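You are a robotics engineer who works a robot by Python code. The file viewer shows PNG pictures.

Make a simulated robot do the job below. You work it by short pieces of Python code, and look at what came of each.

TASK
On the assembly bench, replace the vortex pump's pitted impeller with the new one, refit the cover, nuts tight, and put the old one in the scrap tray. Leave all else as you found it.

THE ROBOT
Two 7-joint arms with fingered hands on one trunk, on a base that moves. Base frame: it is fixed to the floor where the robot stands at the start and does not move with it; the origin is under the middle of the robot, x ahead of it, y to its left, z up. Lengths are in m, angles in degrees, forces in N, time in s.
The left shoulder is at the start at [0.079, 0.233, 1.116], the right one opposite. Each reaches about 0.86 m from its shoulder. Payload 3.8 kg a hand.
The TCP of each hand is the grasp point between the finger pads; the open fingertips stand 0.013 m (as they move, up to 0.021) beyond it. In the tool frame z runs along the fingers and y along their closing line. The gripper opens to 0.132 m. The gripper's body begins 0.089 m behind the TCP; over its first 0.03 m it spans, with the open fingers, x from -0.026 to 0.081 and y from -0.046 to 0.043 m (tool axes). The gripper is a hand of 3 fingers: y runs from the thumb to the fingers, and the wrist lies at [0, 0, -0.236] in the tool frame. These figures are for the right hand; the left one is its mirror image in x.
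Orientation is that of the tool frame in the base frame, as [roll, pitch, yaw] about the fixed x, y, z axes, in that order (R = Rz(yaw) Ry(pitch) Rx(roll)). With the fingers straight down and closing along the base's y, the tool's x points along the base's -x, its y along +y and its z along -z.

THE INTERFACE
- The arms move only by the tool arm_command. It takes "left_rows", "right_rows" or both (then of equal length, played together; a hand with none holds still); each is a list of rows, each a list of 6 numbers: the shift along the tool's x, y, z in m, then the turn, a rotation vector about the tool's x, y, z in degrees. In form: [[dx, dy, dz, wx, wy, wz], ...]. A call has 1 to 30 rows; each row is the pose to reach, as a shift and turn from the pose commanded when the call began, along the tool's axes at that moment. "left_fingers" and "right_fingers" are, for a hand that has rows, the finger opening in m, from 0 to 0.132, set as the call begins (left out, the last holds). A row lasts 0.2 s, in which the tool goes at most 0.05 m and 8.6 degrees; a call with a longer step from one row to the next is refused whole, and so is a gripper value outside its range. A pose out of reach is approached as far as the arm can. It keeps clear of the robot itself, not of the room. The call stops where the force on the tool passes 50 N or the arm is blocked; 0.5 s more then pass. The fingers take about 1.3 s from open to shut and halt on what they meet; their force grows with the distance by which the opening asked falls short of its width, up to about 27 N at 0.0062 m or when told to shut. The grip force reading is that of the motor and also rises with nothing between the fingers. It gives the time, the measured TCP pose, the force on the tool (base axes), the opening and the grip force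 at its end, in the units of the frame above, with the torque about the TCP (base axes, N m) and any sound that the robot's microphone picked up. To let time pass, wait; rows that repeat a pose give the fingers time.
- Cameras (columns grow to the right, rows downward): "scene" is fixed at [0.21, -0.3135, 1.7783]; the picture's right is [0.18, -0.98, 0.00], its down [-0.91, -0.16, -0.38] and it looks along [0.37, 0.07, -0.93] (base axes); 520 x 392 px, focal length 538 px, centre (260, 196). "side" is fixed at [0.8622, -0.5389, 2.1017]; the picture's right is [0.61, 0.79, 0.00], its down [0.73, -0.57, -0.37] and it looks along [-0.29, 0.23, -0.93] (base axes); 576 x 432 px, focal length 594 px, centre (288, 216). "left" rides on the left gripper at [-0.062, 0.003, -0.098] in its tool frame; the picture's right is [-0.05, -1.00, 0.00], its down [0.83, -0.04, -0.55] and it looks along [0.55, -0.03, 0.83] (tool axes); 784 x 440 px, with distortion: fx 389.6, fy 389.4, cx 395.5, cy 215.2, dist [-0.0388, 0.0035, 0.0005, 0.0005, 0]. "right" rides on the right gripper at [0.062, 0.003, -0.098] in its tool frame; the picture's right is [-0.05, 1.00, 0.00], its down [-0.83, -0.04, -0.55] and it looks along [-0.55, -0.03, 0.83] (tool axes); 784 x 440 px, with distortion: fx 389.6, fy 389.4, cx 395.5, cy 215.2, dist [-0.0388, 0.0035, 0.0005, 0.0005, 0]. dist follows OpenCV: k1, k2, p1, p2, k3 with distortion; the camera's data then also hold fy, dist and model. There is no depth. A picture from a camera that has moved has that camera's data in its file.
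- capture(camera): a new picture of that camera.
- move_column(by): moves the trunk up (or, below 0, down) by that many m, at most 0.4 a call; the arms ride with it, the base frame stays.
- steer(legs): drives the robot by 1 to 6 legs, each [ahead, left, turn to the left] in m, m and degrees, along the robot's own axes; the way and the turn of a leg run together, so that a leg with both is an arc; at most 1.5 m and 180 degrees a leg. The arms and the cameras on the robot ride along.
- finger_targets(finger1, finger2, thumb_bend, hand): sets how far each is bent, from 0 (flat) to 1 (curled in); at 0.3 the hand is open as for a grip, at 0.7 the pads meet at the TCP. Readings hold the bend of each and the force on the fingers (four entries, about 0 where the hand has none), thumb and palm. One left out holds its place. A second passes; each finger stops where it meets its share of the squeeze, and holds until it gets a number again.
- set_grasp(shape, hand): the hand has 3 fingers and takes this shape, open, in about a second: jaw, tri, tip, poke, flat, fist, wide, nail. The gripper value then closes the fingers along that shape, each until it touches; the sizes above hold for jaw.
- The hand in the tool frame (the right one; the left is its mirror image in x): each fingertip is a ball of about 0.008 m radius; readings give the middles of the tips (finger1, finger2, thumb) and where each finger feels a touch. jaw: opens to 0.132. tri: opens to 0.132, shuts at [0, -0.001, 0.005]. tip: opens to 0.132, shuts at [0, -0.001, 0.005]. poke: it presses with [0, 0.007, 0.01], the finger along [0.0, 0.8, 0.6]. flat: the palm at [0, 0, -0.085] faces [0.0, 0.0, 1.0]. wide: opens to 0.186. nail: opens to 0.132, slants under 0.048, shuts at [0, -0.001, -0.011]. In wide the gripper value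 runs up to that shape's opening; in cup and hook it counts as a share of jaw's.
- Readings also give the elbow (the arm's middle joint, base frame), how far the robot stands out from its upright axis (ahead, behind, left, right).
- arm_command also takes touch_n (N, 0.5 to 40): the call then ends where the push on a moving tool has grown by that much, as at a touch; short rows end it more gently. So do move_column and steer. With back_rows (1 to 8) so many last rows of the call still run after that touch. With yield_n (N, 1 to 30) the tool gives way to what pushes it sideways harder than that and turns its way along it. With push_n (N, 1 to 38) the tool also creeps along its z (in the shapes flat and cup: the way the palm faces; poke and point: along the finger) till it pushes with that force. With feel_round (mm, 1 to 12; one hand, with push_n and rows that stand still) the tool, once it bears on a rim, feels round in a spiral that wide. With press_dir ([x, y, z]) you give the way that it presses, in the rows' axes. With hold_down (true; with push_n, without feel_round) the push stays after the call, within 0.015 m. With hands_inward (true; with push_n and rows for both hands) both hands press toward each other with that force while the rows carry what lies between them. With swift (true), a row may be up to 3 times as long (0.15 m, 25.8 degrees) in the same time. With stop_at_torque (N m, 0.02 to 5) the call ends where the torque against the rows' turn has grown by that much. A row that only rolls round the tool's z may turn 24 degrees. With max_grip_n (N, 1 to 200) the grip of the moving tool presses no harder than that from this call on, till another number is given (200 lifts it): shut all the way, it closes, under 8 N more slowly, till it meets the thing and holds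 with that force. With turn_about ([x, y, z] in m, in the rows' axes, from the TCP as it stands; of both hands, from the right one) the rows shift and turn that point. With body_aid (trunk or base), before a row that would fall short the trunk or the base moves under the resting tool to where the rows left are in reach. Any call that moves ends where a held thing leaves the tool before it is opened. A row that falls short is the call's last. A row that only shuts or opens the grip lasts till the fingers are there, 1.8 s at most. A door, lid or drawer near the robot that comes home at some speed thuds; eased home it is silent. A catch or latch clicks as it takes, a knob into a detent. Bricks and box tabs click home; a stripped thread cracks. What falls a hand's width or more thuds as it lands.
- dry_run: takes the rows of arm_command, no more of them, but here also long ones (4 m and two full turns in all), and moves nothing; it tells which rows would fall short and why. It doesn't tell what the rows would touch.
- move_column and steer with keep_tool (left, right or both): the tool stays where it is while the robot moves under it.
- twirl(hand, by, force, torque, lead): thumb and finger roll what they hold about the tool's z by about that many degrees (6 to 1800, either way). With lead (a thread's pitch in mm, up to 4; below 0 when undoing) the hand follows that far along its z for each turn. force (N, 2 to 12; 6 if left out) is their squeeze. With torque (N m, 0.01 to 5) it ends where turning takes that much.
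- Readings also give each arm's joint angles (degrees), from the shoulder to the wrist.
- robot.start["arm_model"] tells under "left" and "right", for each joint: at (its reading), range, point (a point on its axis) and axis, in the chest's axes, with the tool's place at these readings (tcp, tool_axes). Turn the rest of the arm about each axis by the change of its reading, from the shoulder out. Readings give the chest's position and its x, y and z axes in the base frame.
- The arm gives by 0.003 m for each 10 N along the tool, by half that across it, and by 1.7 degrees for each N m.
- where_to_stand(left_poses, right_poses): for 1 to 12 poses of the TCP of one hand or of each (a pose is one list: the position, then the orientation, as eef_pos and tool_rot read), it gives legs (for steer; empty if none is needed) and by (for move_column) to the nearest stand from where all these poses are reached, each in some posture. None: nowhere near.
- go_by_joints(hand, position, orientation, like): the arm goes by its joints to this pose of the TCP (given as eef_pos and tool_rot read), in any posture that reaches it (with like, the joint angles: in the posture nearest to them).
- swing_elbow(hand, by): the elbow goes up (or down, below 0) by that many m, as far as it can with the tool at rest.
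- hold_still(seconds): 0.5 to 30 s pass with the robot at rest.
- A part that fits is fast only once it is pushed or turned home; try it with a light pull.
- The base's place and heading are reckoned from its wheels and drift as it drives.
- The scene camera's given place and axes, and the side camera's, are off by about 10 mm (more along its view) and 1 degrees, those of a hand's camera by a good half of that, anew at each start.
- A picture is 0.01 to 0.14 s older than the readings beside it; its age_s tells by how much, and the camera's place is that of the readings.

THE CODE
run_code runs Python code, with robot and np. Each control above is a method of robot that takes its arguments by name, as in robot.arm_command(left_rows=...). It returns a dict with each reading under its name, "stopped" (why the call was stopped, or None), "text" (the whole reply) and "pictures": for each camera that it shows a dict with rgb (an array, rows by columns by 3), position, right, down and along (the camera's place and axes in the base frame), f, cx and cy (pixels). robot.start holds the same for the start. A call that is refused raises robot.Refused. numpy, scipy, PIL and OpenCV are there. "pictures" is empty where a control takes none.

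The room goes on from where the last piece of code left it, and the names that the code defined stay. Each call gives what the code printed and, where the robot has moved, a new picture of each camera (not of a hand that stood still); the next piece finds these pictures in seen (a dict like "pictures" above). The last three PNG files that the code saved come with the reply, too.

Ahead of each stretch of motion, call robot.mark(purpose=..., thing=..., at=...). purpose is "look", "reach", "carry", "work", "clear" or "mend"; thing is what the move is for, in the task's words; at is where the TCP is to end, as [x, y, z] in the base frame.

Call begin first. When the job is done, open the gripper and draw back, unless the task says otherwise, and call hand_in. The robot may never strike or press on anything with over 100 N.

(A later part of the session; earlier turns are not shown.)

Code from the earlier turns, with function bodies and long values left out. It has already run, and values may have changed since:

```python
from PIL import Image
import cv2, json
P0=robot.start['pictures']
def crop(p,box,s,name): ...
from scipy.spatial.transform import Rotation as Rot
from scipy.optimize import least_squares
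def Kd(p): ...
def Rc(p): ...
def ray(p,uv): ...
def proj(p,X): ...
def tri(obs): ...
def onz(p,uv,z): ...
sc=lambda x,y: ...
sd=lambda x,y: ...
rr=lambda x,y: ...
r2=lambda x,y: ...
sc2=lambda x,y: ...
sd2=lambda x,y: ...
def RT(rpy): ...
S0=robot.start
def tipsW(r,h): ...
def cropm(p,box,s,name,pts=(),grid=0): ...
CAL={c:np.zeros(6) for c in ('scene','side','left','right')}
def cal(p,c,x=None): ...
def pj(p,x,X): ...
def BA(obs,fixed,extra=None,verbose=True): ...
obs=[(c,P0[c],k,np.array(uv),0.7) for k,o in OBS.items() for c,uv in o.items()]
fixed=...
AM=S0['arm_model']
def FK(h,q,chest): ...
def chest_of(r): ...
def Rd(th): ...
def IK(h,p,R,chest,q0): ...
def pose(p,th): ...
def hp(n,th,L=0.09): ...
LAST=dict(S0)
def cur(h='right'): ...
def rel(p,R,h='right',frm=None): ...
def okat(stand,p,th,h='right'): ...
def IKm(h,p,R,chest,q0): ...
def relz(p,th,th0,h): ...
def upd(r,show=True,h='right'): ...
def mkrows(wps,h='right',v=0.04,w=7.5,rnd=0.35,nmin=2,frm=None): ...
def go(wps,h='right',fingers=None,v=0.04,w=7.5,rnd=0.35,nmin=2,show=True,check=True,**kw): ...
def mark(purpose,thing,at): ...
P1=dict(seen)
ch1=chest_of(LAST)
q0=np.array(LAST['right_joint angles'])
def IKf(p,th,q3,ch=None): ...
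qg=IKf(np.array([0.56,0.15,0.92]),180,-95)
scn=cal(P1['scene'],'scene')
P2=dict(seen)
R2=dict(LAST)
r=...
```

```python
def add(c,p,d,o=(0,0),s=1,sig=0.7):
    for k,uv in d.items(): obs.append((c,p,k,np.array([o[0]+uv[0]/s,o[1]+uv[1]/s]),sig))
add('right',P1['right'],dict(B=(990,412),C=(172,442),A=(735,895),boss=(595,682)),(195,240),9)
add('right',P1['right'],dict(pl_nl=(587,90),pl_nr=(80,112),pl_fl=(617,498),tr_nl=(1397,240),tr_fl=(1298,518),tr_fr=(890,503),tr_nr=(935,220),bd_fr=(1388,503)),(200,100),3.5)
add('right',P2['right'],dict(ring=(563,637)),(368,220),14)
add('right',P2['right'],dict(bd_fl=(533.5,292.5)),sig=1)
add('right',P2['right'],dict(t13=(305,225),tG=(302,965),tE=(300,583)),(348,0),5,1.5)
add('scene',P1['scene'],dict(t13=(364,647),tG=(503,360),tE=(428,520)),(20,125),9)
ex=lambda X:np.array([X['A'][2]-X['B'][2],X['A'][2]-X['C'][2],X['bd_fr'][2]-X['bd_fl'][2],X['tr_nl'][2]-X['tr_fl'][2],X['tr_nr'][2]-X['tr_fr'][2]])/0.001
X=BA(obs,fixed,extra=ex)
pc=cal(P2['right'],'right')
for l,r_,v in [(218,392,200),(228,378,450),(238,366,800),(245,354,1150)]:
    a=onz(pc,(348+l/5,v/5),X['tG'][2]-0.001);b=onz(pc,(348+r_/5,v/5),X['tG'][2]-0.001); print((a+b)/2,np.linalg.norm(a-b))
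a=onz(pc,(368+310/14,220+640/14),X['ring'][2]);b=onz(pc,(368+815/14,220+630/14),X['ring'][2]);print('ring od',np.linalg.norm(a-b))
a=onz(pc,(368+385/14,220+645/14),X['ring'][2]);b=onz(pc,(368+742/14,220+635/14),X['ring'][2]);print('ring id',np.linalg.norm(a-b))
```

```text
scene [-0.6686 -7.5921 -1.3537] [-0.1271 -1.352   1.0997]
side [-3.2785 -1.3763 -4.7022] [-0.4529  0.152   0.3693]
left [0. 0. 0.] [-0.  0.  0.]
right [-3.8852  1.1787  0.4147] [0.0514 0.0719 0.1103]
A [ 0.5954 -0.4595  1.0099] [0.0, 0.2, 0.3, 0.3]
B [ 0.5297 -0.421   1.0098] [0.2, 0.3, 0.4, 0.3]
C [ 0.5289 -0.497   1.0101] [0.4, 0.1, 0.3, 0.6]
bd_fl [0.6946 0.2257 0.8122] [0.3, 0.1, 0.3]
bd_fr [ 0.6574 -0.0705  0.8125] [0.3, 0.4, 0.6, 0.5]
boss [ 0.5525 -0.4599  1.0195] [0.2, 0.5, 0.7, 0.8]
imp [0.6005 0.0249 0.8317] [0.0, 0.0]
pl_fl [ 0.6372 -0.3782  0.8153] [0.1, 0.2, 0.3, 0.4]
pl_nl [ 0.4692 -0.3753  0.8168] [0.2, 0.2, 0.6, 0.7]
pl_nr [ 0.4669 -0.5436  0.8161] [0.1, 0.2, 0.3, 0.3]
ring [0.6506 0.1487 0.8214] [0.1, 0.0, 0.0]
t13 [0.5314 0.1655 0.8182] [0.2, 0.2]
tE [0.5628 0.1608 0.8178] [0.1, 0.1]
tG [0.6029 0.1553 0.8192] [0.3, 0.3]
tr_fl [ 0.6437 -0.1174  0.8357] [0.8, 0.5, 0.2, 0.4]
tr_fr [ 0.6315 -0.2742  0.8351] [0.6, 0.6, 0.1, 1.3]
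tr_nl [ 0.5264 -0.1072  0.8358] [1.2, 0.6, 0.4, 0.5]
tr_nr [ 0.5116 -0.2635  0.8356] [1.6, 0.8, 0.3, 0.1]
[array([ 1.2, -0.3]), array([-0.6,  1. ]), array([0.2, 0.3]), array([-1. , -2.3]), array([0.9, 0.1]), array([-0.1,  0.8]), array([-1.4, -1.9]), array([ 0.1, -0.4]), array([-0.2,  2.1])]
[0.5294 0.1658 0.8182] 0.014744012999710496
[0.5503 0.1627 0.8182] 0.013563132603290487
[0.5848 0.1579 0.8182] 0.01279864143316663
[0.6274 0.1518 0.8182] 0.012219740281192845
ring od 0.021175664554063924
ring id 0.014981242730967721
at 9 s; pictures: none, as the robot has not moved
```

```python
TH_S=171.9
u=np.array([np.cos(np.radians(TH_S)),np.sin(np.radians(TH_S)),0])
GS=X['ring']+0.09*u; GS[2]=0.8125; print(GS)
mark('reach','spanner',GS+[0,0,0.008])
r=go([(GS+[0,0,0.026],TH_S)],fingers=0.024,v=0.012)
print(r['right_fingertips'],r['right_joint angles'])
```

```text
[0.5615 0.1614 0.8125]
t 11.3 stop None | eef_pos=[0.5621, 0.1607, 0.8381] tool_rot=[-179.9, 0.3, 172.1] wrist_force=[0.8, 1.1, 0.9] ft_torque=[-0.02, -0.01, -0.02] grip_width=0.0402 grasp_force=0.0
    right joints allow a turn about the tool's z of: [30.0, -340.0]
[[0.0119, 0.0208, -0.0111], [-0.0115, 0.0208, -0.0102], [0.0001, -0.0296, -0.0112]] [131.7, 8.0, -107.4, 62.3, -58.9, 66.7, 170.2]
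at 11 s; pictures: scene, right, side
```

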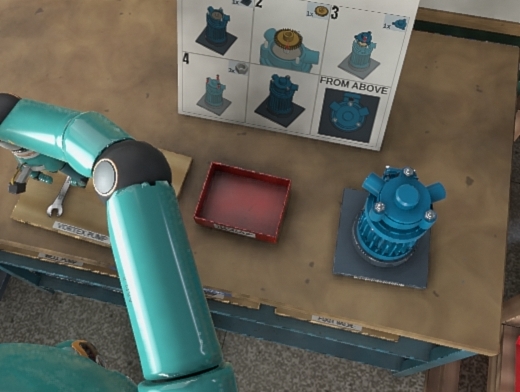

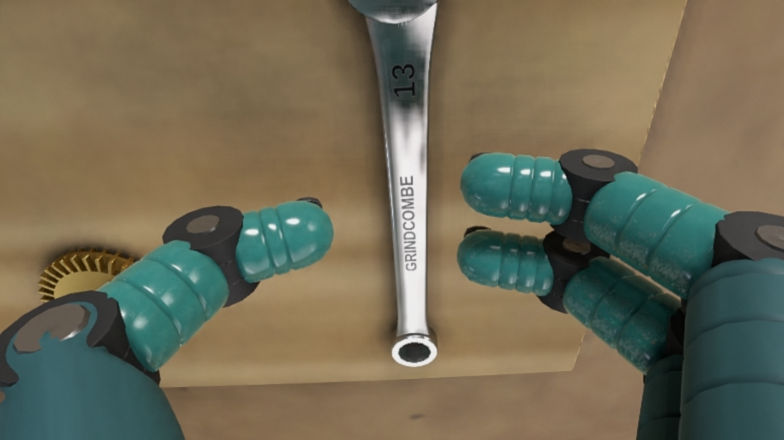

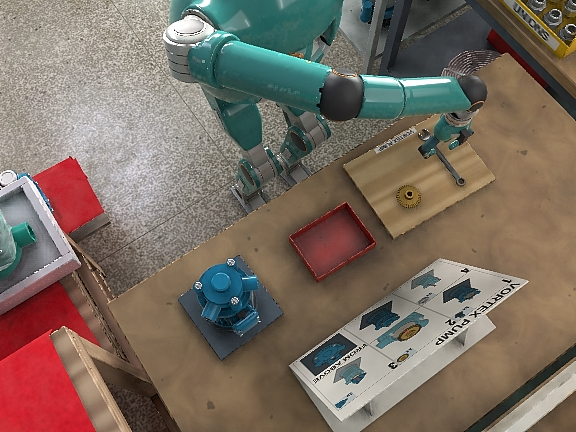

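```python
r=robot.capture(camera='right'); print(r['text']); upd(r,False)
P3=r['pictures']['right']; R3=dict(LAST)
Tt=tipsW(LAST,'right')
cropm(P3,(230,120,600,390),4,'a.png',proj(cal(P3,'right'),Tt))
Rt=RT(r['right_tool_rot']); print(Rt.T@(P3['position']-np.array(r['right_eef_pos'])))
```

```text
taken
Traceback (most recent call last):
  File "code22", line 6, in <module>
    Rt=RT(r['right_tool_rot']); print(Rt.T@(P3['position']-np.array(r['right_eef_pos'])))
          ~^^^^^^^^^^^^^^^^^^
KeyError: 'right_tool_rot'
at 11 s; pictures: a.png
```

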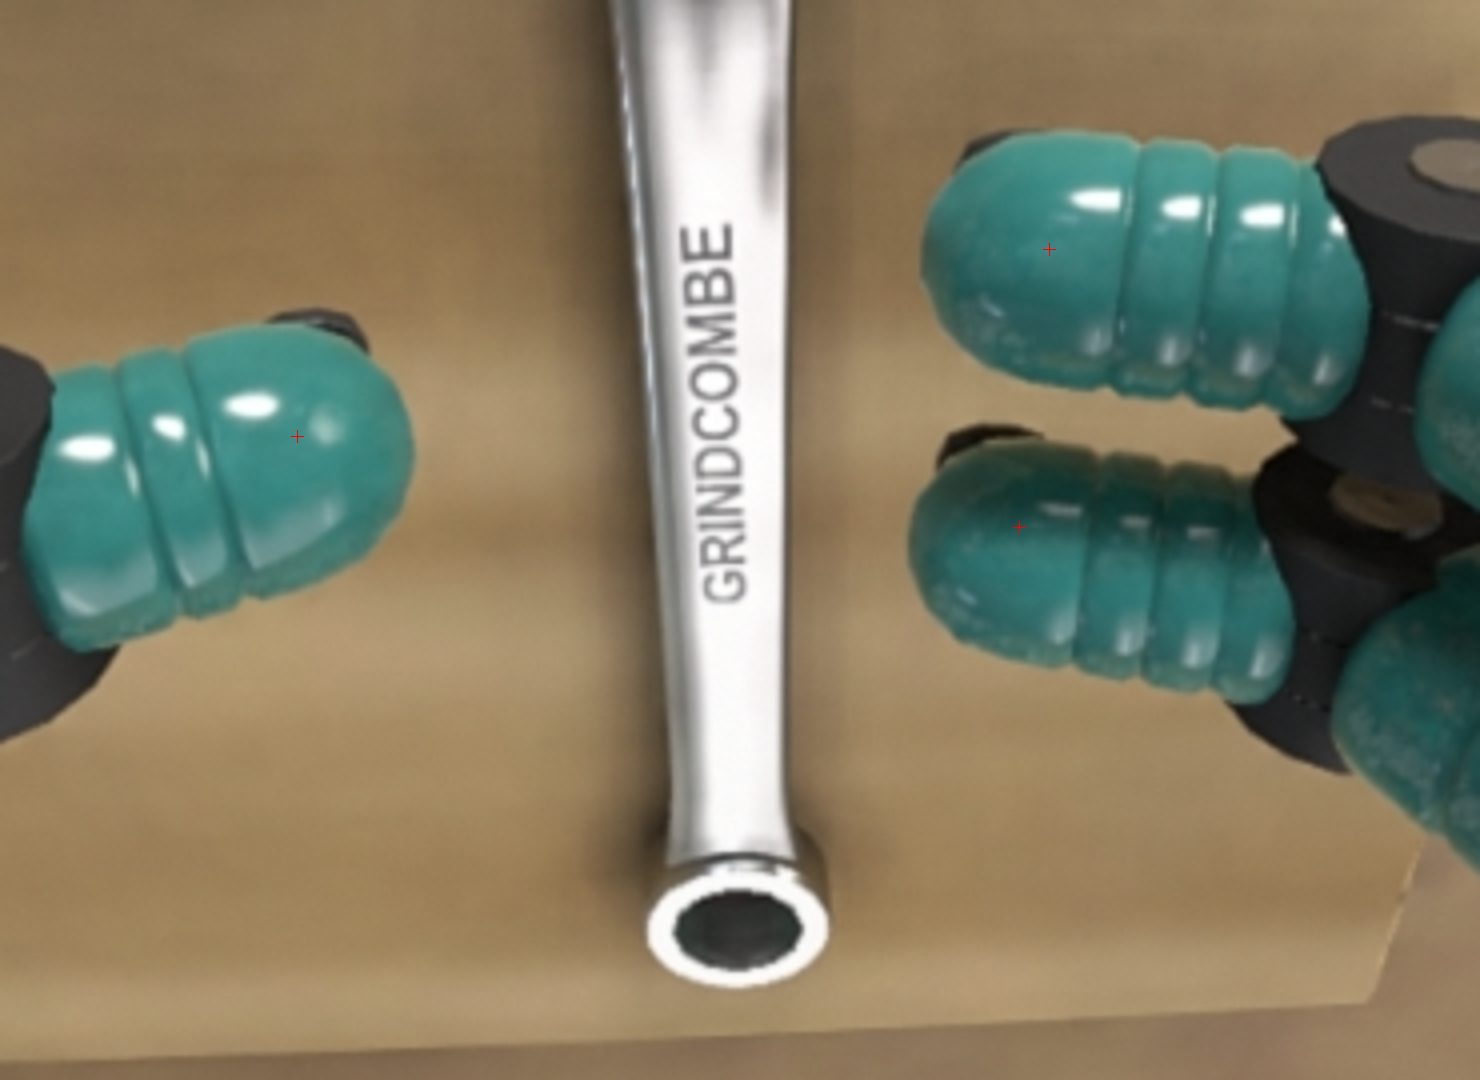

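```python
r=upd(robot.hold_still(seconds=0.5)); print(r['right_fingertips'],r['right_bend'],r['right_finger forces'])
add('right',P3,dict(ring=(739,930),tG=(724,603),tE=(707,226),bd_fl=(1367,1002)),(230,120),4,0.8)
add('right',P3,dict(t13=(403.5,80.5)),sig=1.5)
for W,uv in zip(Tt,[(1048,258),(1020,551),(284,455)]): fixed.append(('right',P3,W,np.array([230+uv[0]/4,120+uv[1]/4]),2.5))
X=BA(obs,fixed,extra=ex)
p,R=cur()
for k in ('t13','tE','tG','ring'): print(k,R.T@(X[k]-p))
```

```text
t 11.9 stop None | eef_pos=[0.562, 0.1607, 0.8383] tool_rot=[-179.9, 0.3, 172.1] wrist_force=[0.7, 0.2, -0.2] ft_torque=[-0.03, -0.04, -0.02] grip_width=0.0247 grasp_force=0.1
[[0.0118, 0.0195, -0.0103], [-0.0121, 0.019, -0.0111], [-0.0003, -0.0219, -0.0131]] [0.69, 0.69, 0.51] [0.0, 0.1, 0.0, 0.0, 0.1, 0.0]
scene [-0.4935 -5.8244 -0.6431] [ 0.0162 -1.4105  0.9561]
side [-2.4724 -1.6023 -2.3216] [-0.4299  0.1281  0.1726]
left [ 0. -0. -0.] [-0. -0. -0.]
right [-3.6219 -0.2369  1.298 ] [-0.2775  0.1319 -0.032 ]
A [ 0.5958 -0.4583  1.0107] [0.0, 0.1, 0.5, 0.4]
B [ 0.5299 -0.42    1.0105] [0.1, 0.3, 0.5, 0.5]
C [ 0.5294 -0.4958  1.0107] [0.3, 0.1, 0.3, 0.4]
bd_fl [0.6924 0.2246 0.8152] [0.5, 0.1, 2.0, 0.6]
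bd_fr [ 0.6565 -0.0708  0.8153] [0.7, 0.3, 0.6, 0.2]
boss [ 0.5528 -0.4588  1.0201] [0.2, 0.5, 0.8, 0.8]
imp [0.5995 0.0247 0.8344] [0.0, 0.0]
pl_fl [ 0.6373 -0.377   0.818 ] [0.0, 0.2, 0.3, 0.5]
pl_nl [ 0.4698 -0.3746  0.8189] [0.1, 0.2, 0.6, 0.5]
pl_nr [ 0.4682 -0.5422  0.8179] [0.2, 0.1, 0.4, 0.3]
ring [0.6485 0.149  0.8245] [0.4, 0.4, 1.4, 0.8]
t13 [0.5309 0.1651 0.8206] [1.6, 0.1, 0.8]
tE [0.5617 0.1604 0.8209] [1.5, 0.2, 0.2]
tG [0.601  0.1552 0.8231] [1.7, 0.5, 0.2]
tr_fl [ 0.6433 -0.1172  0.8378] [1.0, 0.3, 0.3, 0.6]
tr_fr [ 0.6315 -0.2735  0.8373] [0.5, 0.5, 0.2, 1.3]
tr_nl [ 0.5261 -0.1076  0.8377] [1.6, 0.8, 0.2, 0.8]
tr_nr [ 0.5118 -0.2632  0.8377] [1.3, 0.8, 0.3, 0.0]
[array([ 1. , -0.6]), array([-0.5,  0.9]), array([0.5, 0.5]), array([-0.9, -2.4]), array([0.9, 0.2]), array([-0.2,  0.8]), array([-4.5, -0.2]), array([1.2, 2.4]), array([0.1, 5. ]), array([-0.1,  1.3]), array([-0.8, -2.7]), array([ 1.1, -1.7])]
t13 [0.0315 0.0001 0.0176]
tE [ 0.0004 -0.0003  0.0174]
tG [-0.0393 -0.0001  0.0154]
ring [-0.0873  0.0003  0.0143]
at 12 s; pictures: scene, side
```

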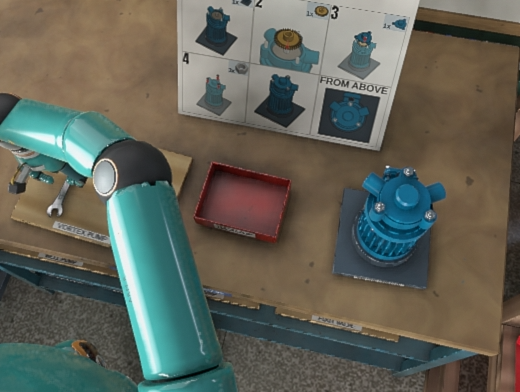

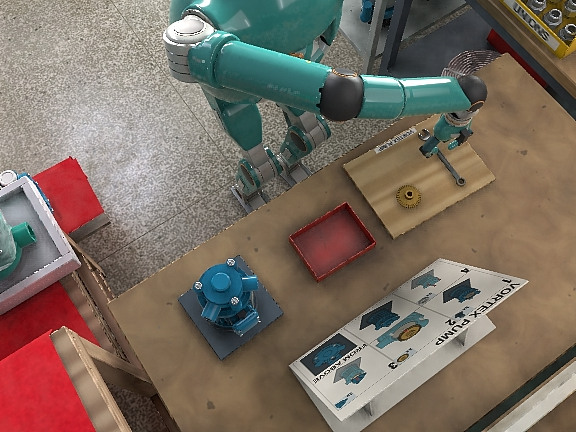

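```python
fixed=fixed[:-3]
def cap(c='right'): return robot.capture(camera=c)['pictures'][c]
P3b=cap(); Tt=tipsW(LAST,'right'); p,R=cur()
print(R.T@(P3b['position']-p), P3b['position']-P3['position'])
cropm(P3b,(260,120,560,390),5,'a.png',proj(cal(P3b,'right'),Tt))
```

```text
[ 0.0618  0.0025 -0.0976] [0.     0.     0.0001]
at 12 s; pictures: a.png
```

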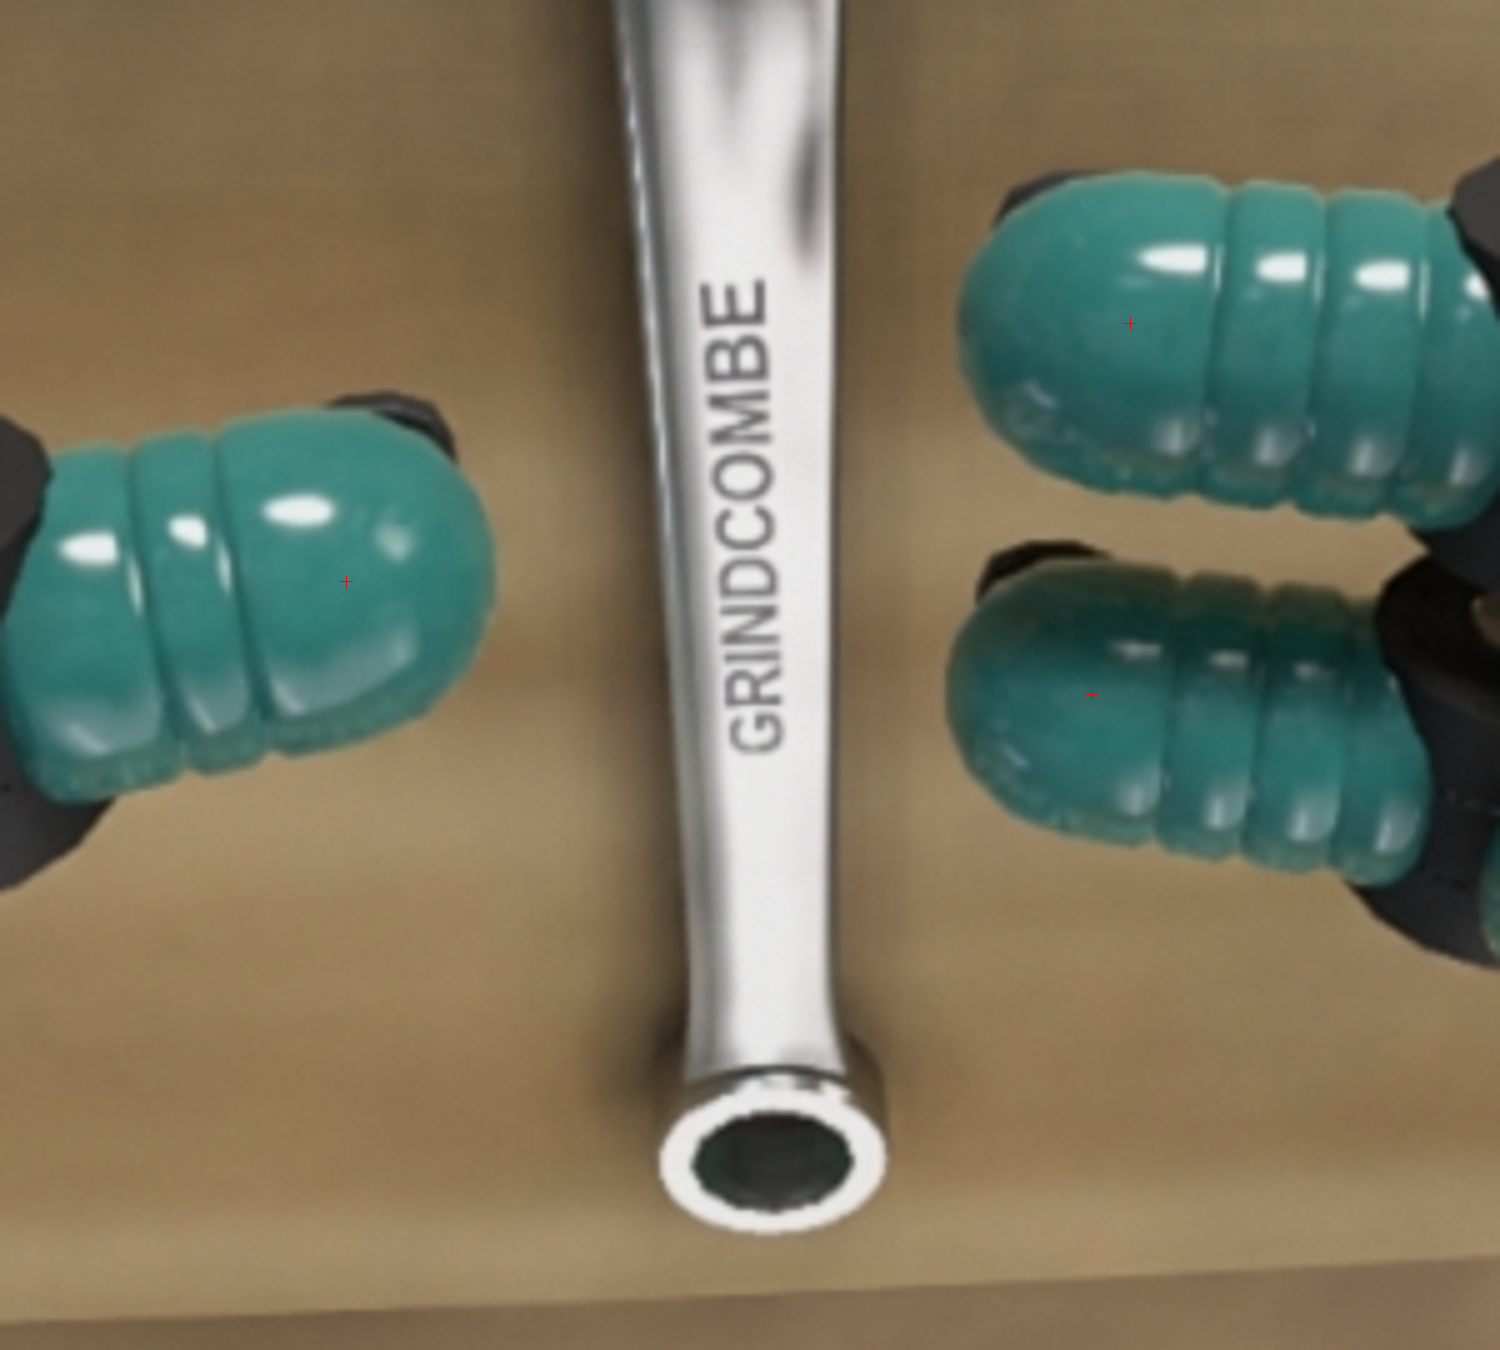

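```python
for W,uv in zip(Tt,[(1120,333),(1086,698),(333,577)]): fixed.append(('right',P3b,W,np.array([260+uv[0]/5,120+uv[1]/5]),2.0))
p,R=cur(); tgt=p+R@np.array([0.001,0.0008,0]); 
r=go([(np.r_[tgt[:2],0.808],TH_S)],v=0.005,touch_n=2.5)
print(r['right_fingertips'],r['right_finger forces'])
```

```text
t 13.9 stop None | eef_pos=[0.561, 0.1618, 0.8095] tool_rot=[179.7, 0.0, 171.7] wrist_force=[-0.2, 0.7, 0.7] ft_torque=[0.0, 0.01, -0.04] grip_width=0.0236 grasp_force=0.0
    right joints allow a turn about the tool's z of: [0.0, -340.0]
[[0.0121, 0.0204, -0.011], [-0.0118, 0.02, -0.0112], [0.0, -0.0214, -0.0119]] [0.1, 0.1, 0.0, 0.1, 0.6, 0.0]
at 14 s; pictures: scene, right, side
```

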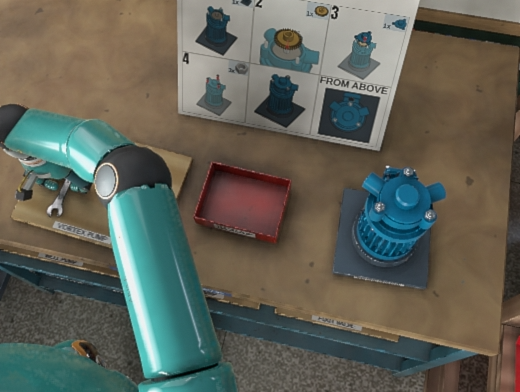

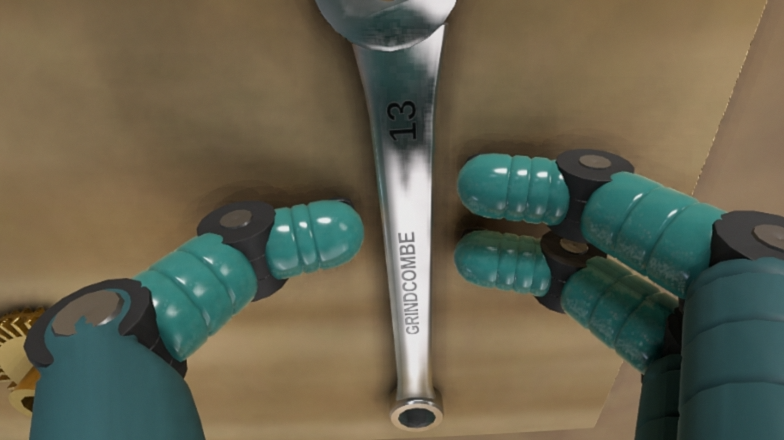

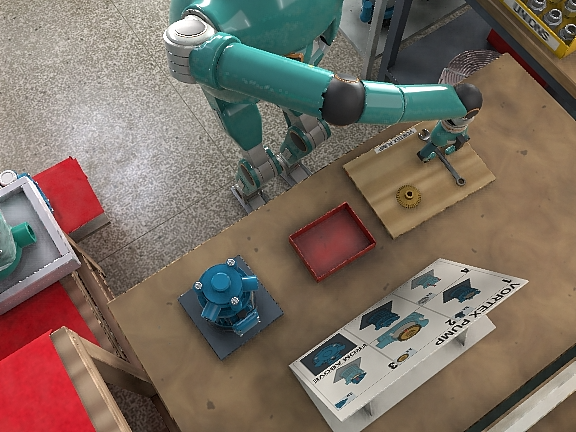

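```python
P4=seen['right']
Z=[0.]*6
r=upd(robot.arm_command(right_rows=[Z]*2,push_n=3)); print(r['right_fingertips'],r['right_finger forces'])
r=upd(robot.arm_command(right_rows=[Z]*5,right_fingers=0.0,max_grip_n=5,push_n=3)); print(r['right_fingertips'],r['right_finger forces'])
```

```text
t 14.4 stop None | eef_pos=[0.5611, 0.1619, 0.8094] tool_rot=[179.7, 0.1, 171.7] wrist_force=[-0.1, -0.1, 1.4] ft_torque=[0.01, -0.03, 0.02] grip_width=0.0244 grasp_force=0.0
    right joints allow a turn about the tool's z of: [0.0, -340.0]
[[0.0121, 0.0204, -0.011], [-0.0118, 0.02, -0.0112], [0.0, -0.0214, -0.0119]] [0.7, 0.6, 0.0, 0.0, 0.5, 0.0]
t 15.8 stop None | eef_pos=[0.561, 0.1615, 0.809] tool_rot=[179.7, 0.0, 171.9] wrist_force=[0.6, 0.8, 1.4] ft_torque=[0.01, 0.02, -0.01] grip_width=0.0104 grasp_force=4.8
    right joints allow a turn about the tool's z of: [0.0, -340.0]
[[0.0123, 0.0124, -0.0121], [-0.0119, 0.0103, -0.0114], [0.0, -0.0153, -0.0124]] [1.5, 2.0, 0.1, 0.0, 2.7, 0.0]
at 16 s; pictures: scene, right, side
```

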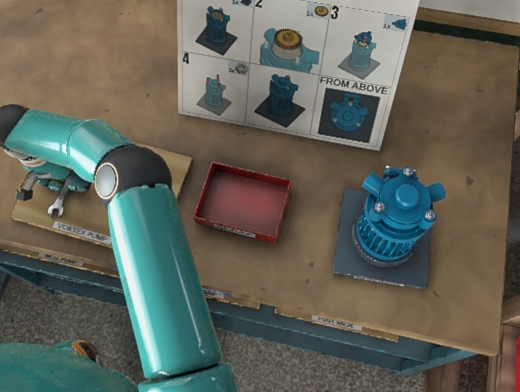

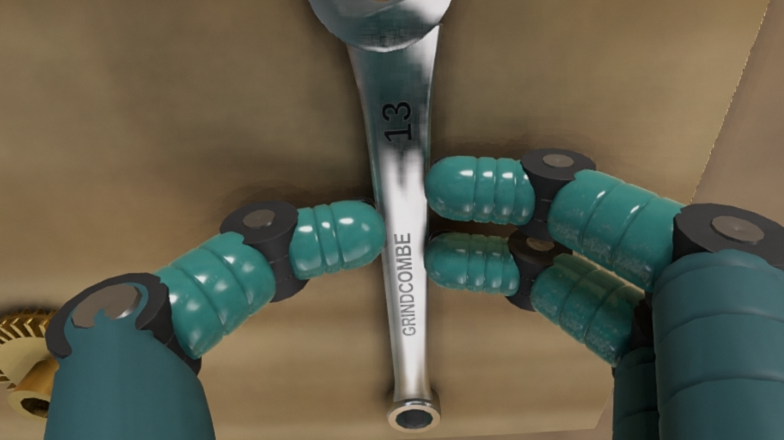

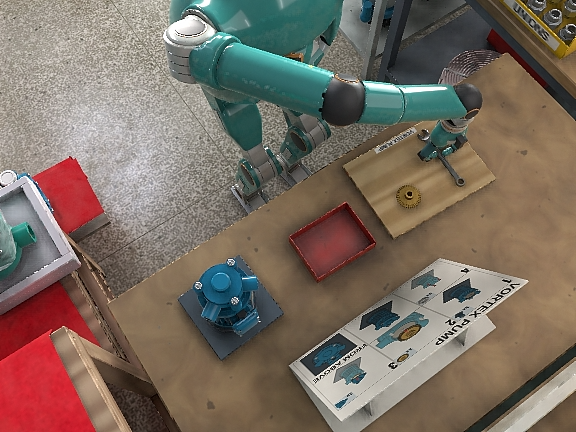

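```python
mark('carry','spanner',(0.561,0.1615,0.84))
r=upd(robot.arm_command(right_rows=[Z]*3,right_fingers=0.0,max_grip_n=20)); print(r['right_fingertips'],r['right_finger forces'])
P5=cap()
r=upd(robot.arm_command(right_rows=[[0,0,-d,0,0,0] for d in (0.004,0.012,0.02,0.028,0.033)])); print(r['right_fingertips'],r['right_finger forces'])
```

```text
t 16.5 stop None | eef_pos=[0.5611, 0.1614, 0.8091] tool_rot=[179.7, 0.1, 171.9] wrist_force=[-0.9, 0.6, 2.1] ft_torque=[-0.03, -0.03, 0.01] grip_width=0.0101 grasp_force=4.9
    right joints allow a turn about the tool's z of: [0.0, -340.0]
[[0.0123, 0.0124, -0.0121], [-0.0119, 0.0103, -0.0114], [0.0, -0.0153, -0.0124]] [1.6, 2.6, 0.0, 0.1, 3.3, 0.0]
t 18.0 stop None | eef_pos=[0.5613, 0.161, 0.8406] tool_rot=[179.7, 0.0, 171.9] wrist_force=[-0.5, -0.8, -1.0] ft_torque=[0.0, 0.02, 0.02] grip_width=0.0069 grasp_force=13.0
    right joints allow a turn about the tool's z of: [0.0, -340.0]
[[0.0122, 0.0109, -0.0105], [-0.0122, 0.011, -0.009], [0.0004, -0.0143, -0.0117]] [4.4, 4.6, 0.1, 0.1, 10.6, 0.0]
at 18 s; pictures: scene, right, side
```

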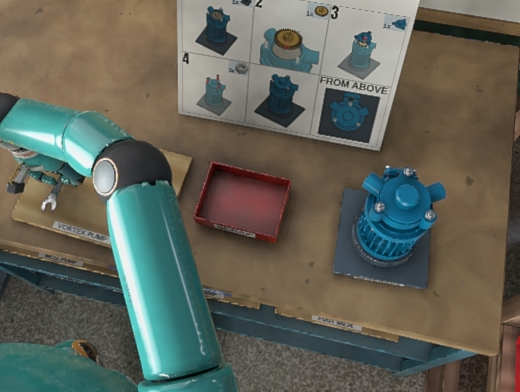

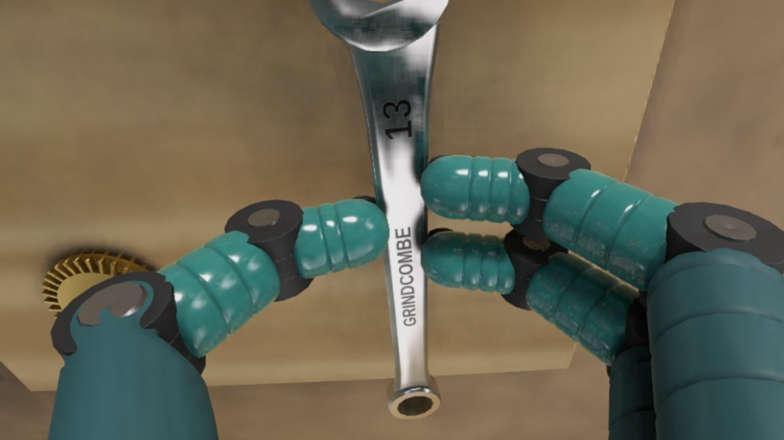

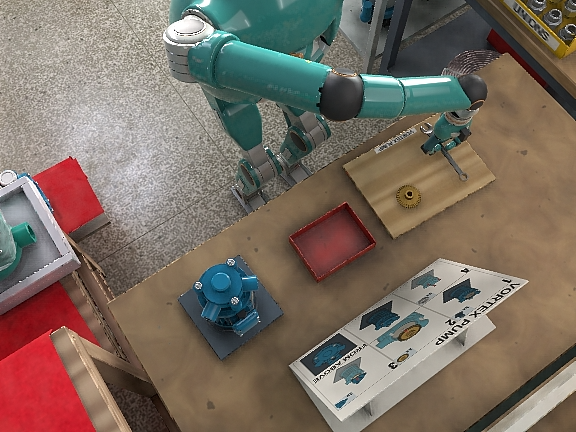

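```python
P6a=cap()
r=upd(robot.hold_still(seconds=1.0)); print(r['right_fingertips'],r['right_finger forces'])
P6=cap(); R6=dict(LAST)
def side_by_side(ims,name):
    W=sum(i.width for i in ims);H=max(i.height for i in ims);o=Image.new('RGB',(W,H));x=0
    for i in ims:o.paste(i,(x,0));x+=i.width
    o.save(name)
side_by_side([cropm(p,(300,0,470,440),3,None) for p in (P4,P6a,P6)],'a.png')
side_by_side([cropm(p,(380,365,450,440),10,None) for p in (P4,P6)],'b.png')
```

```text
t 19.0 stop None | eef_pos=[0.5614, 0.161, 0.8402] tool_rot=[179.7, 0.0, 171.9] wrist_force=[-0.1, 0.0, -0.5] ft_torque=[0.04, 0.03, 0.0] grip_width=0.0065 grasp_force=19.8
[[0.0122, 0.0109, -0.0105], [-0.0122, 0.011, -0.009], [0.0004, -0.0143, -0.0117]] [7.6, 8.4, 0.0, 0.0, 18.7, 0.0]
at 19 s; pictures: scene, side, a.png, b.png
```

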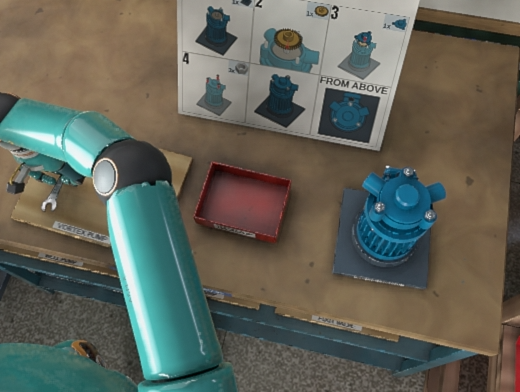

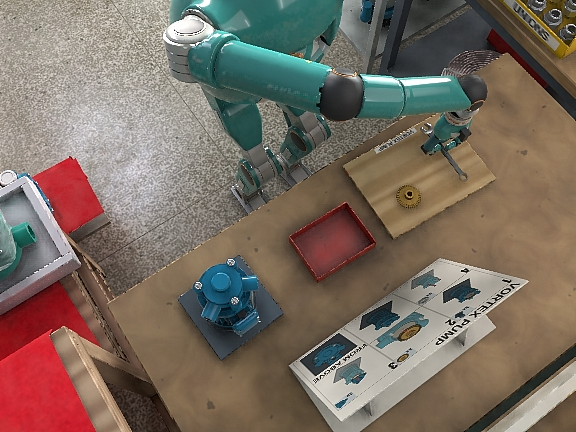

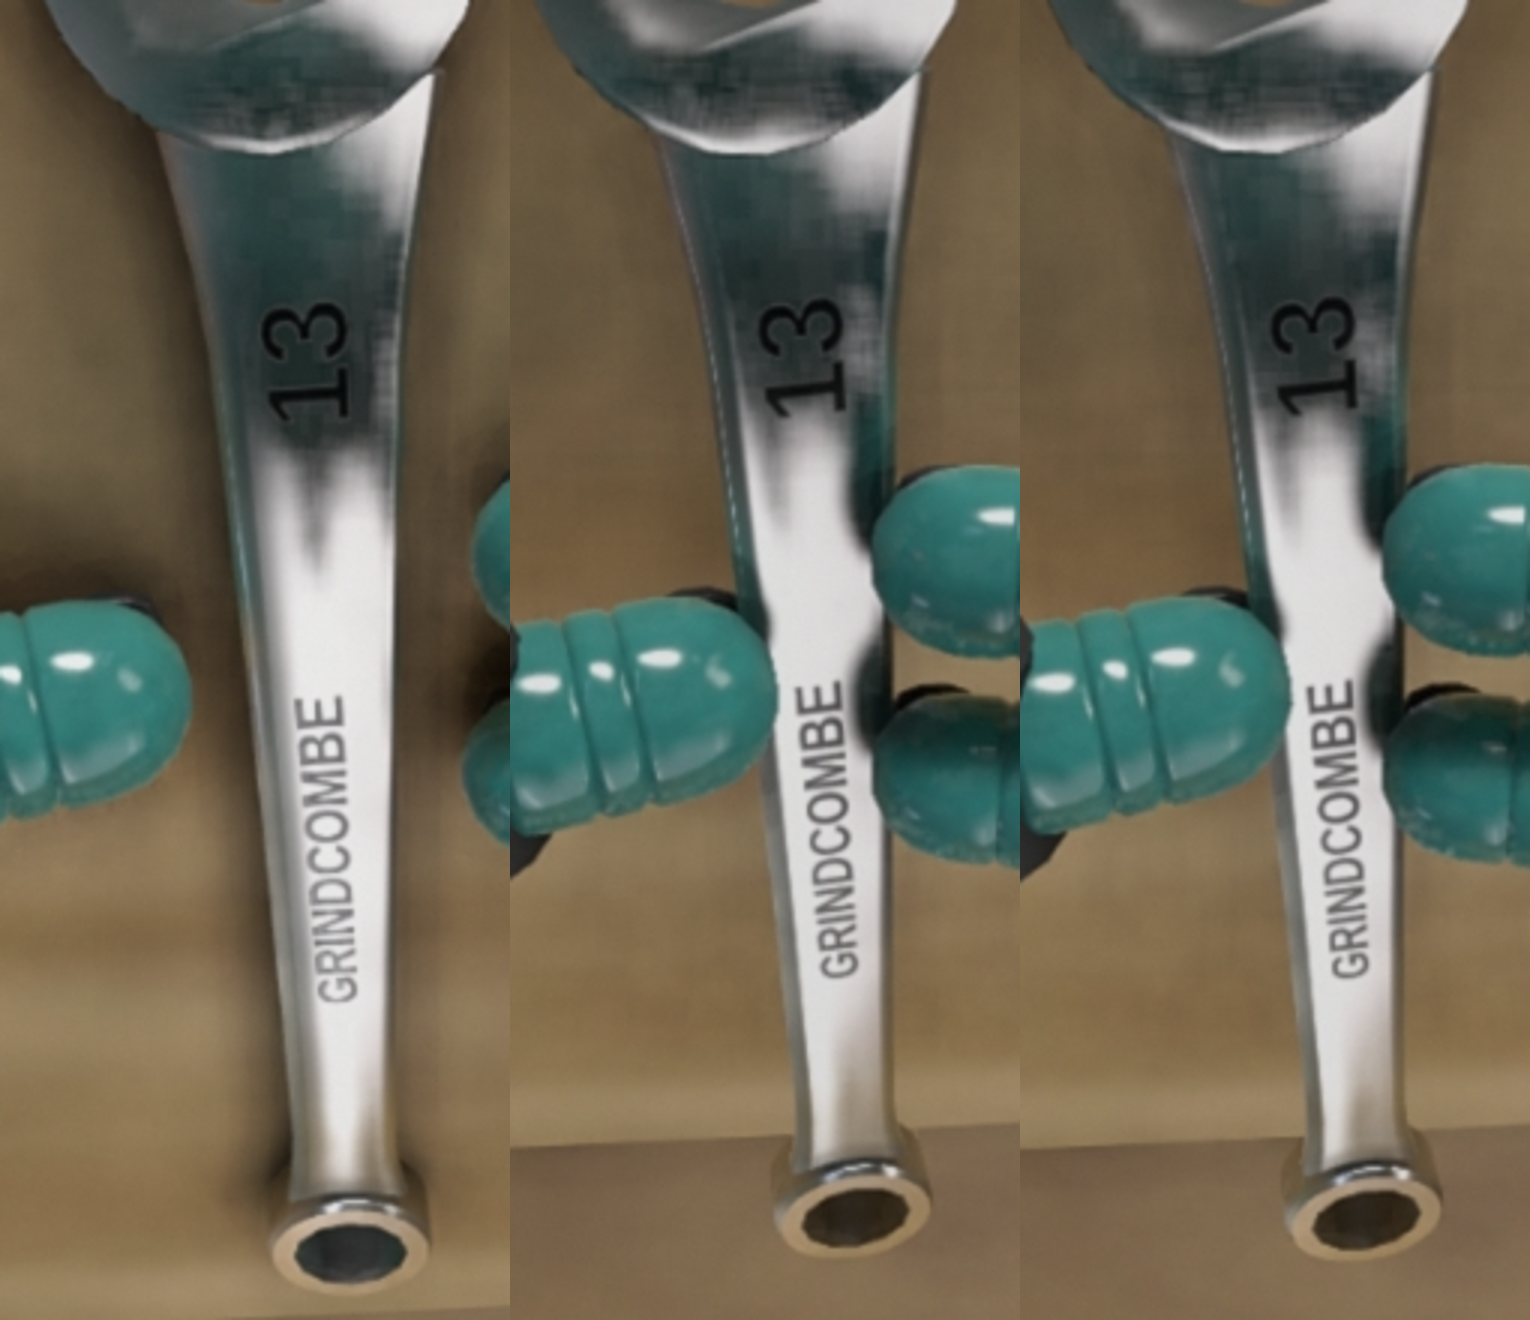

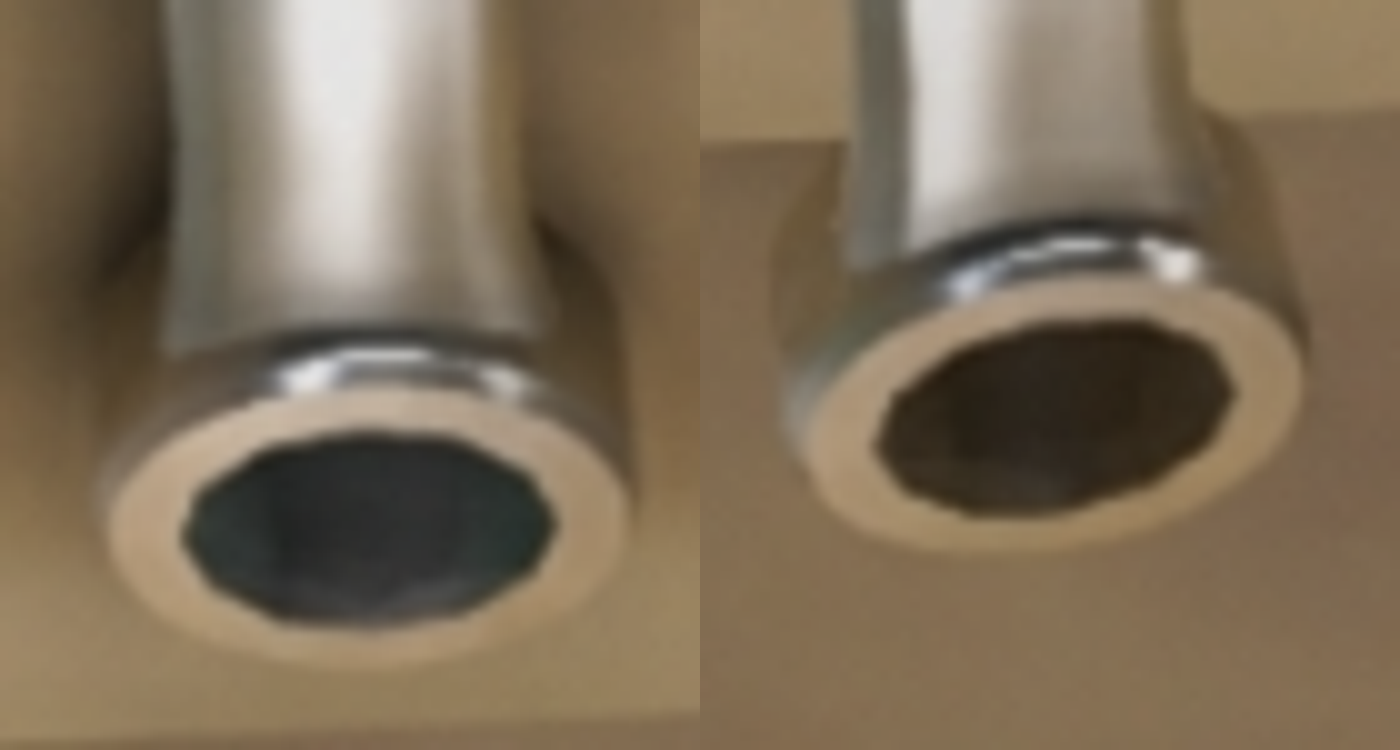

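```python
add('right',P4,dict(tG=(337,1003),tE=(319,698),t13=(305,362)),(300,0),3,0.7)
add('right',P4,dict(ring=(369.5,529)),(380,365),10,0.5)
ex=lambda X:np.r_[np.array([X['A'][2]-X['B'][2],X['A'][2]-X['C'][2],X['bd_fr'][2]-X['bd_fl'][2],X['tr_nl'][2]-X['tr_fl'][2],X['tr_nr'][2]-X['tr_fr'][2],X['bd_fl'][2]-0.813])/0.001]
X=BA(obs,fixed,extra=ex)
pc=cal(P4,'right')
rl=onz(pc,(380+18.3,365+53.4),X['ring'][2]);rr_=onz(pc,(380+55.6,365+52.4),X['ring'][2]); print(rl,rr_,np.linalg.norm(rl-rr_))
d=X['t13']-X['ring']; ths=np.degrees(np.arctan2(d[1],d[0])); print('heading',ths)
RS0=Rd(ths)   # spanner frame: origin ring top centre, x toward handle, z down
SM={k:RS0.T@(X[k]-X['ring']) for k in ('ring','tG','tE','t13')}
SM['rl']=RS0.T@(rl-X['ring']);SM['rr']=RS0.T@(rr_-X['ring']); print(SM)
SP_HOME=(X['ring'].copy(),ths)
def pnp(p,uvs,x0=None):
    pc=cal(p,'right'); pt,Rt=cur()
    def f(x):
        Rm=Rot.from_rotvec(x[3:]).as_matrix()
        return np.concatenate([(pj(p,CAL['right'],pt+Rt@(x[:3]+Rm@SM[k]))[0]-uv)/(0.3 if k in('rl','rr') else 0.6) for k,uv in uvs.items()])
    s=least_squares(f,[-0.088,0,-0.01,0,0,0] if x0 is None else x0,x_scale=0.01); print('pnp',s.x[:3]*1000,np.degrees(s.x[3:]),np.round(s.fun,1)); return s.x
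xs=pnp(P6,dict(rl=(397.5,409.3),rr=(433.8,404.7),tG=(410.3,326.3),tE=(403.7,227),t13=(398,118.3)))
```

```text
scene [ 1.076  -5.2352  1.2739] [ 0.0449 -1.5637  1.0905]
side [-5.0572 -2.1552 -0.7896] [-0.4461  0.2936  0.2349]
left [ 0. -0.  0.] [ 0.  0. -0.]
right [-3.4663 -0.0987  1.819 ] [-0.172   0.2995  0.1603]
A [ 0.5954 -0.4574  1.0095] [0.1, 0.1, 0.4, 0.3]
B [ 0.5297 -0.4191  1.0094] [0.1, 0.3, 0.4, 0.4]
C [ 0.5289 -0.4948  1.0095] [0.3, 0.1, 0.4, 0.5]
bd_fl [0.6941 0.2256 0.8139] [0.7, 0.3, 2.5, 1.0]
bd_fr [ 0.6573 -0.0688  0.8143] [0.4, 0.5, 0.5, 0.5]
boss [ 0.5525 -0.4578  1.019 ] [0.2, 0.6, 0.7, 0.8]
imp [0.6002 0.026  0.8335] [0.0, 0.0]
pl_fl [ 0.6373 -0.3755  0.8164] [0.0, 0.1, 0.3, 0.4]
pl_nl [ 0.4699 -0.3729  0.8173] [0.2, 0.2, 0.7, 0.6]
pl_nr [ 0.4679 -0.5406  0.8159] [0.1, 0.1, 0.3, 0.3]
ring [0.6497 0.1501 0.8227] [0.4, 0.1, 1.0, 2.9, 0.4]
t13 [0.5312 0.1665 0.8226] [0.8, 0.7, 4.3, 0.4]
tE [0.562  0.1619 0.8209] [0.8, 0.4, 2.9, 0.7]
tG [0.6027 0.1564 0.8208] [1.4, 0.2, 2.7, 0.7]
tr_fl [ 0.6435 -0.1158  0.8375] [0.9, 0.6, 0.3, 0.5]
tr_fr [ 0.6315 -0.272   0.8364] [0.5, 0.6, 0.2, 1.3]
tr_nl [ 0.5263 -0.1059  0.8375] [1.3, 0.5, 0.3, 0.6]
tr_nr [ 0.5119 -0.2616  0.8368] [1.5, 0.7, 0.3, 0.1]
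[array([ 0.3, -0.4]), array([-1.1,  0.9]), array([-0.1,  0.4]), array([-0.7, -2.2]), array([1.2, 0.4]), array([0.2, 1.1]), array([-7.6,  0.9]), array([0. , 1.6]), array([-0.8,  4.5]), array([ 0.7, -2.2]), array([ 0. , -0.5]), array([0.7, 1.5])]
[0.6485 0.1431 0.8227] [0.6509 0.1574 0.8227] 0.014502671457597354
heading 172.11040399732127
{'ring': array([0., 0., 0.]), 'tG': array([ 0.0474, -0.0002,  0.002 ]), 'tE': array([ 0.0885, -0.0004,  0.0018]), 't13': array([ 0.1197, -0.    ,  0.0002]), 'rl': array([ 0.0002, -0.0071, -0.    ]), 'rr': array([-0.0001,  0.0074,  0.    ])}
pnp [-88.4631   0.6634  -9.9361] [ 5.9417  0.999  -0.3871] [ 0.8 -0.3 -0.1  0.3 -1.1 -0.1 -1.2  0.3  1.  -0.2]
at 19 s; pictures: none, as the robot has not moved
```

```python
for nm,P,pos,rot in [('P0',P0['right'],[0.2826,-0.337,1.1453],[179.9,0.1,180]),('P1',P1['right'],[0.3689,-0.3359,1.146],[179.9,0,-179.9]),('P2',P2['right'],[0.56,0.1585,0.8996],[-179.9,-0.2,174.1]),
  ('P3b',P3b,[0.562,0.1607,0.8383],[-179.9,0.3,172.1]),('P4',P4,[0.561,0.1618,0.8095],[179.7,0,171.7]),('P5',P5,[0.5611,0.1614,0.8091],[179.7,0.1,171.9]),('P6a',P6a,[0.5613,0.161,0.8406],[179.7,0,171.9]),('P6',P6,[0.5614,0.161,0.8402],[179.7,0,171.9])]:
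    Rt=RT(rot); print(nm,Rt.T@(P['position']-np.array(pos))*1000,np.degrees(Rot.from_matrix(Rt.T@Rc(P)).as_rotvec()),P['age_s'])
```

```text
P0 [ 60.032    4.5681 -96.2971] [-25.8013 -27.3813  89.9208] 0.048
P1 [ 60.394    3.6719 -95.3937] [-25.8195 -27.3811  89.893 ] 0.028
P2 [ 61.2533   3.6916 -95.5934] [-25.9254 -27.3121  89.948 ] 0.025
P3b [ 61.8463   2.4842 -97.6296] [-25.8519 -27.2017  90.1102] 0.031
P4 [ 60.6235   3.883  -95.281 ] [-25.8142 -27.3494  89.9538] 0.038
P5 [ 60.5439   4.0811 -95.3858] [-25.7146 -27.3549  90.137 ] 0.022
P6a [ 62.0396   4.1996 -96.2793] [-25.8251 -27.5482  90.1352] 0.044
P6 [ 62.0396   4.1996 -96.2793] [-25.81   -27.5583  90.1349] 0.048
at 19 s; pictures: none, as the robot has not moved
```

```python
RD={'P0':(P0['right'],[0.2826,-0.337,1.1453],[179.9,0.1,180]),'P1':(P1['right'],[0.3689,-0.3359,1.146],[179.9,0,-179.9]),'P2':(P2['right'],[0.56,0.1585,0.8996],[-179.9,-0.2,174.1]),
 'P3b':(P3b,[0.562,0.1607,0.8383],[-179.9,0.3,172.1]),'P4':(P4,[0.561,0.1618,0.8095],[179.7,0,171.7]),'P5':(P5,[0.5611,0.1614,0.8091],[179.7,0.1,171.9]),'P6':(P6,[0.5614,0.161,0.8402],[179.7,0,171.9])}
OFF=np.mean([RT(r).T@(P['position']-np.array(p)) for P,p,r in RD.values()],0)
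ROFF=Rot.from_matrix([RT(r).T@Rc(P) for P,p,r in RD.values()]).mean().as_matrix(); print(OFF)
def from_eef(P,p,r):
    q={k:v for k,v in P.items() if k!='_R'}; R=RT(r); q['position']=np.array(p)+R@OFF; q['right'],q['down'],q['along']=(R@ROFF).T; return q
def track(a,b,uv,guess,w=15):
    ga=cv2.cvtColor(a['rgb'],cv2.COLOR_RGB2GRAY);gb=cv2.cvtColor(b['rgb'],cv2.COLOR_RGB2GRAY)
    o,st,er=cv2.calcOpticalFlowPyrLK(ga,gb,np.float32([uv]).reshape(-1,1,2)-.5,np.float32([guess]).reshape(-1,1,2)-.5,winSize=(w,w),maxLevel=0,flags=cv2.OPTFLOW_USE_INITIAL_FLOW,criteria=(3,50,0.001))
    return o.ravel()+.5
for a,b,pts in [('P3b','P6',[((572,370),0.813),((60,262),0.822),((90,254),0.822)]),('P4','P5',[((596,428),0.813),((22,400),0.833),((20,320),0.822)])]:
    for uv,z in pts:
        A,B=RD[a][0],RD[b][0]
        g1=proj(cal(B,'right'),onz(cal(A,'right'),uv,z))[0]
        g2=proj(cal(from_eef(*RD[b]),'right'),onz(cal(from_eef(*RD[a]),'right'),uv,z))[0]
        t=track(A,B,uv,(g1+g2)/2); print(a,b,uv,'cam',np.round(g1-t,1),'eef',np.round(g2-t,1))
```

```text
[ 0.061   0.0038 -0.096 ]
P3b P6 (572, 370) cam [2.7 1.1] eef [ 3.3 -0.3]
P3b P6 (60, 262) cam [-3.  -0.4] eef [ 0.3 -1.6]
P3b P6 (90, 254) cam [-3.  -0.4] eef [ 0.4 -1.7]
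P4 P5 (596, 428) cam [1.5 1.2] eef [0.4 1.1]
P4 P5 (22, 400) cam [0.3 0. ] eef [-1.  -0.7]
P4 P5 (20, 320) cam [-0.1 -0.1] eef [-1.2 -0.9]
at 19 s; pictures: none, as the robot has not moved
```

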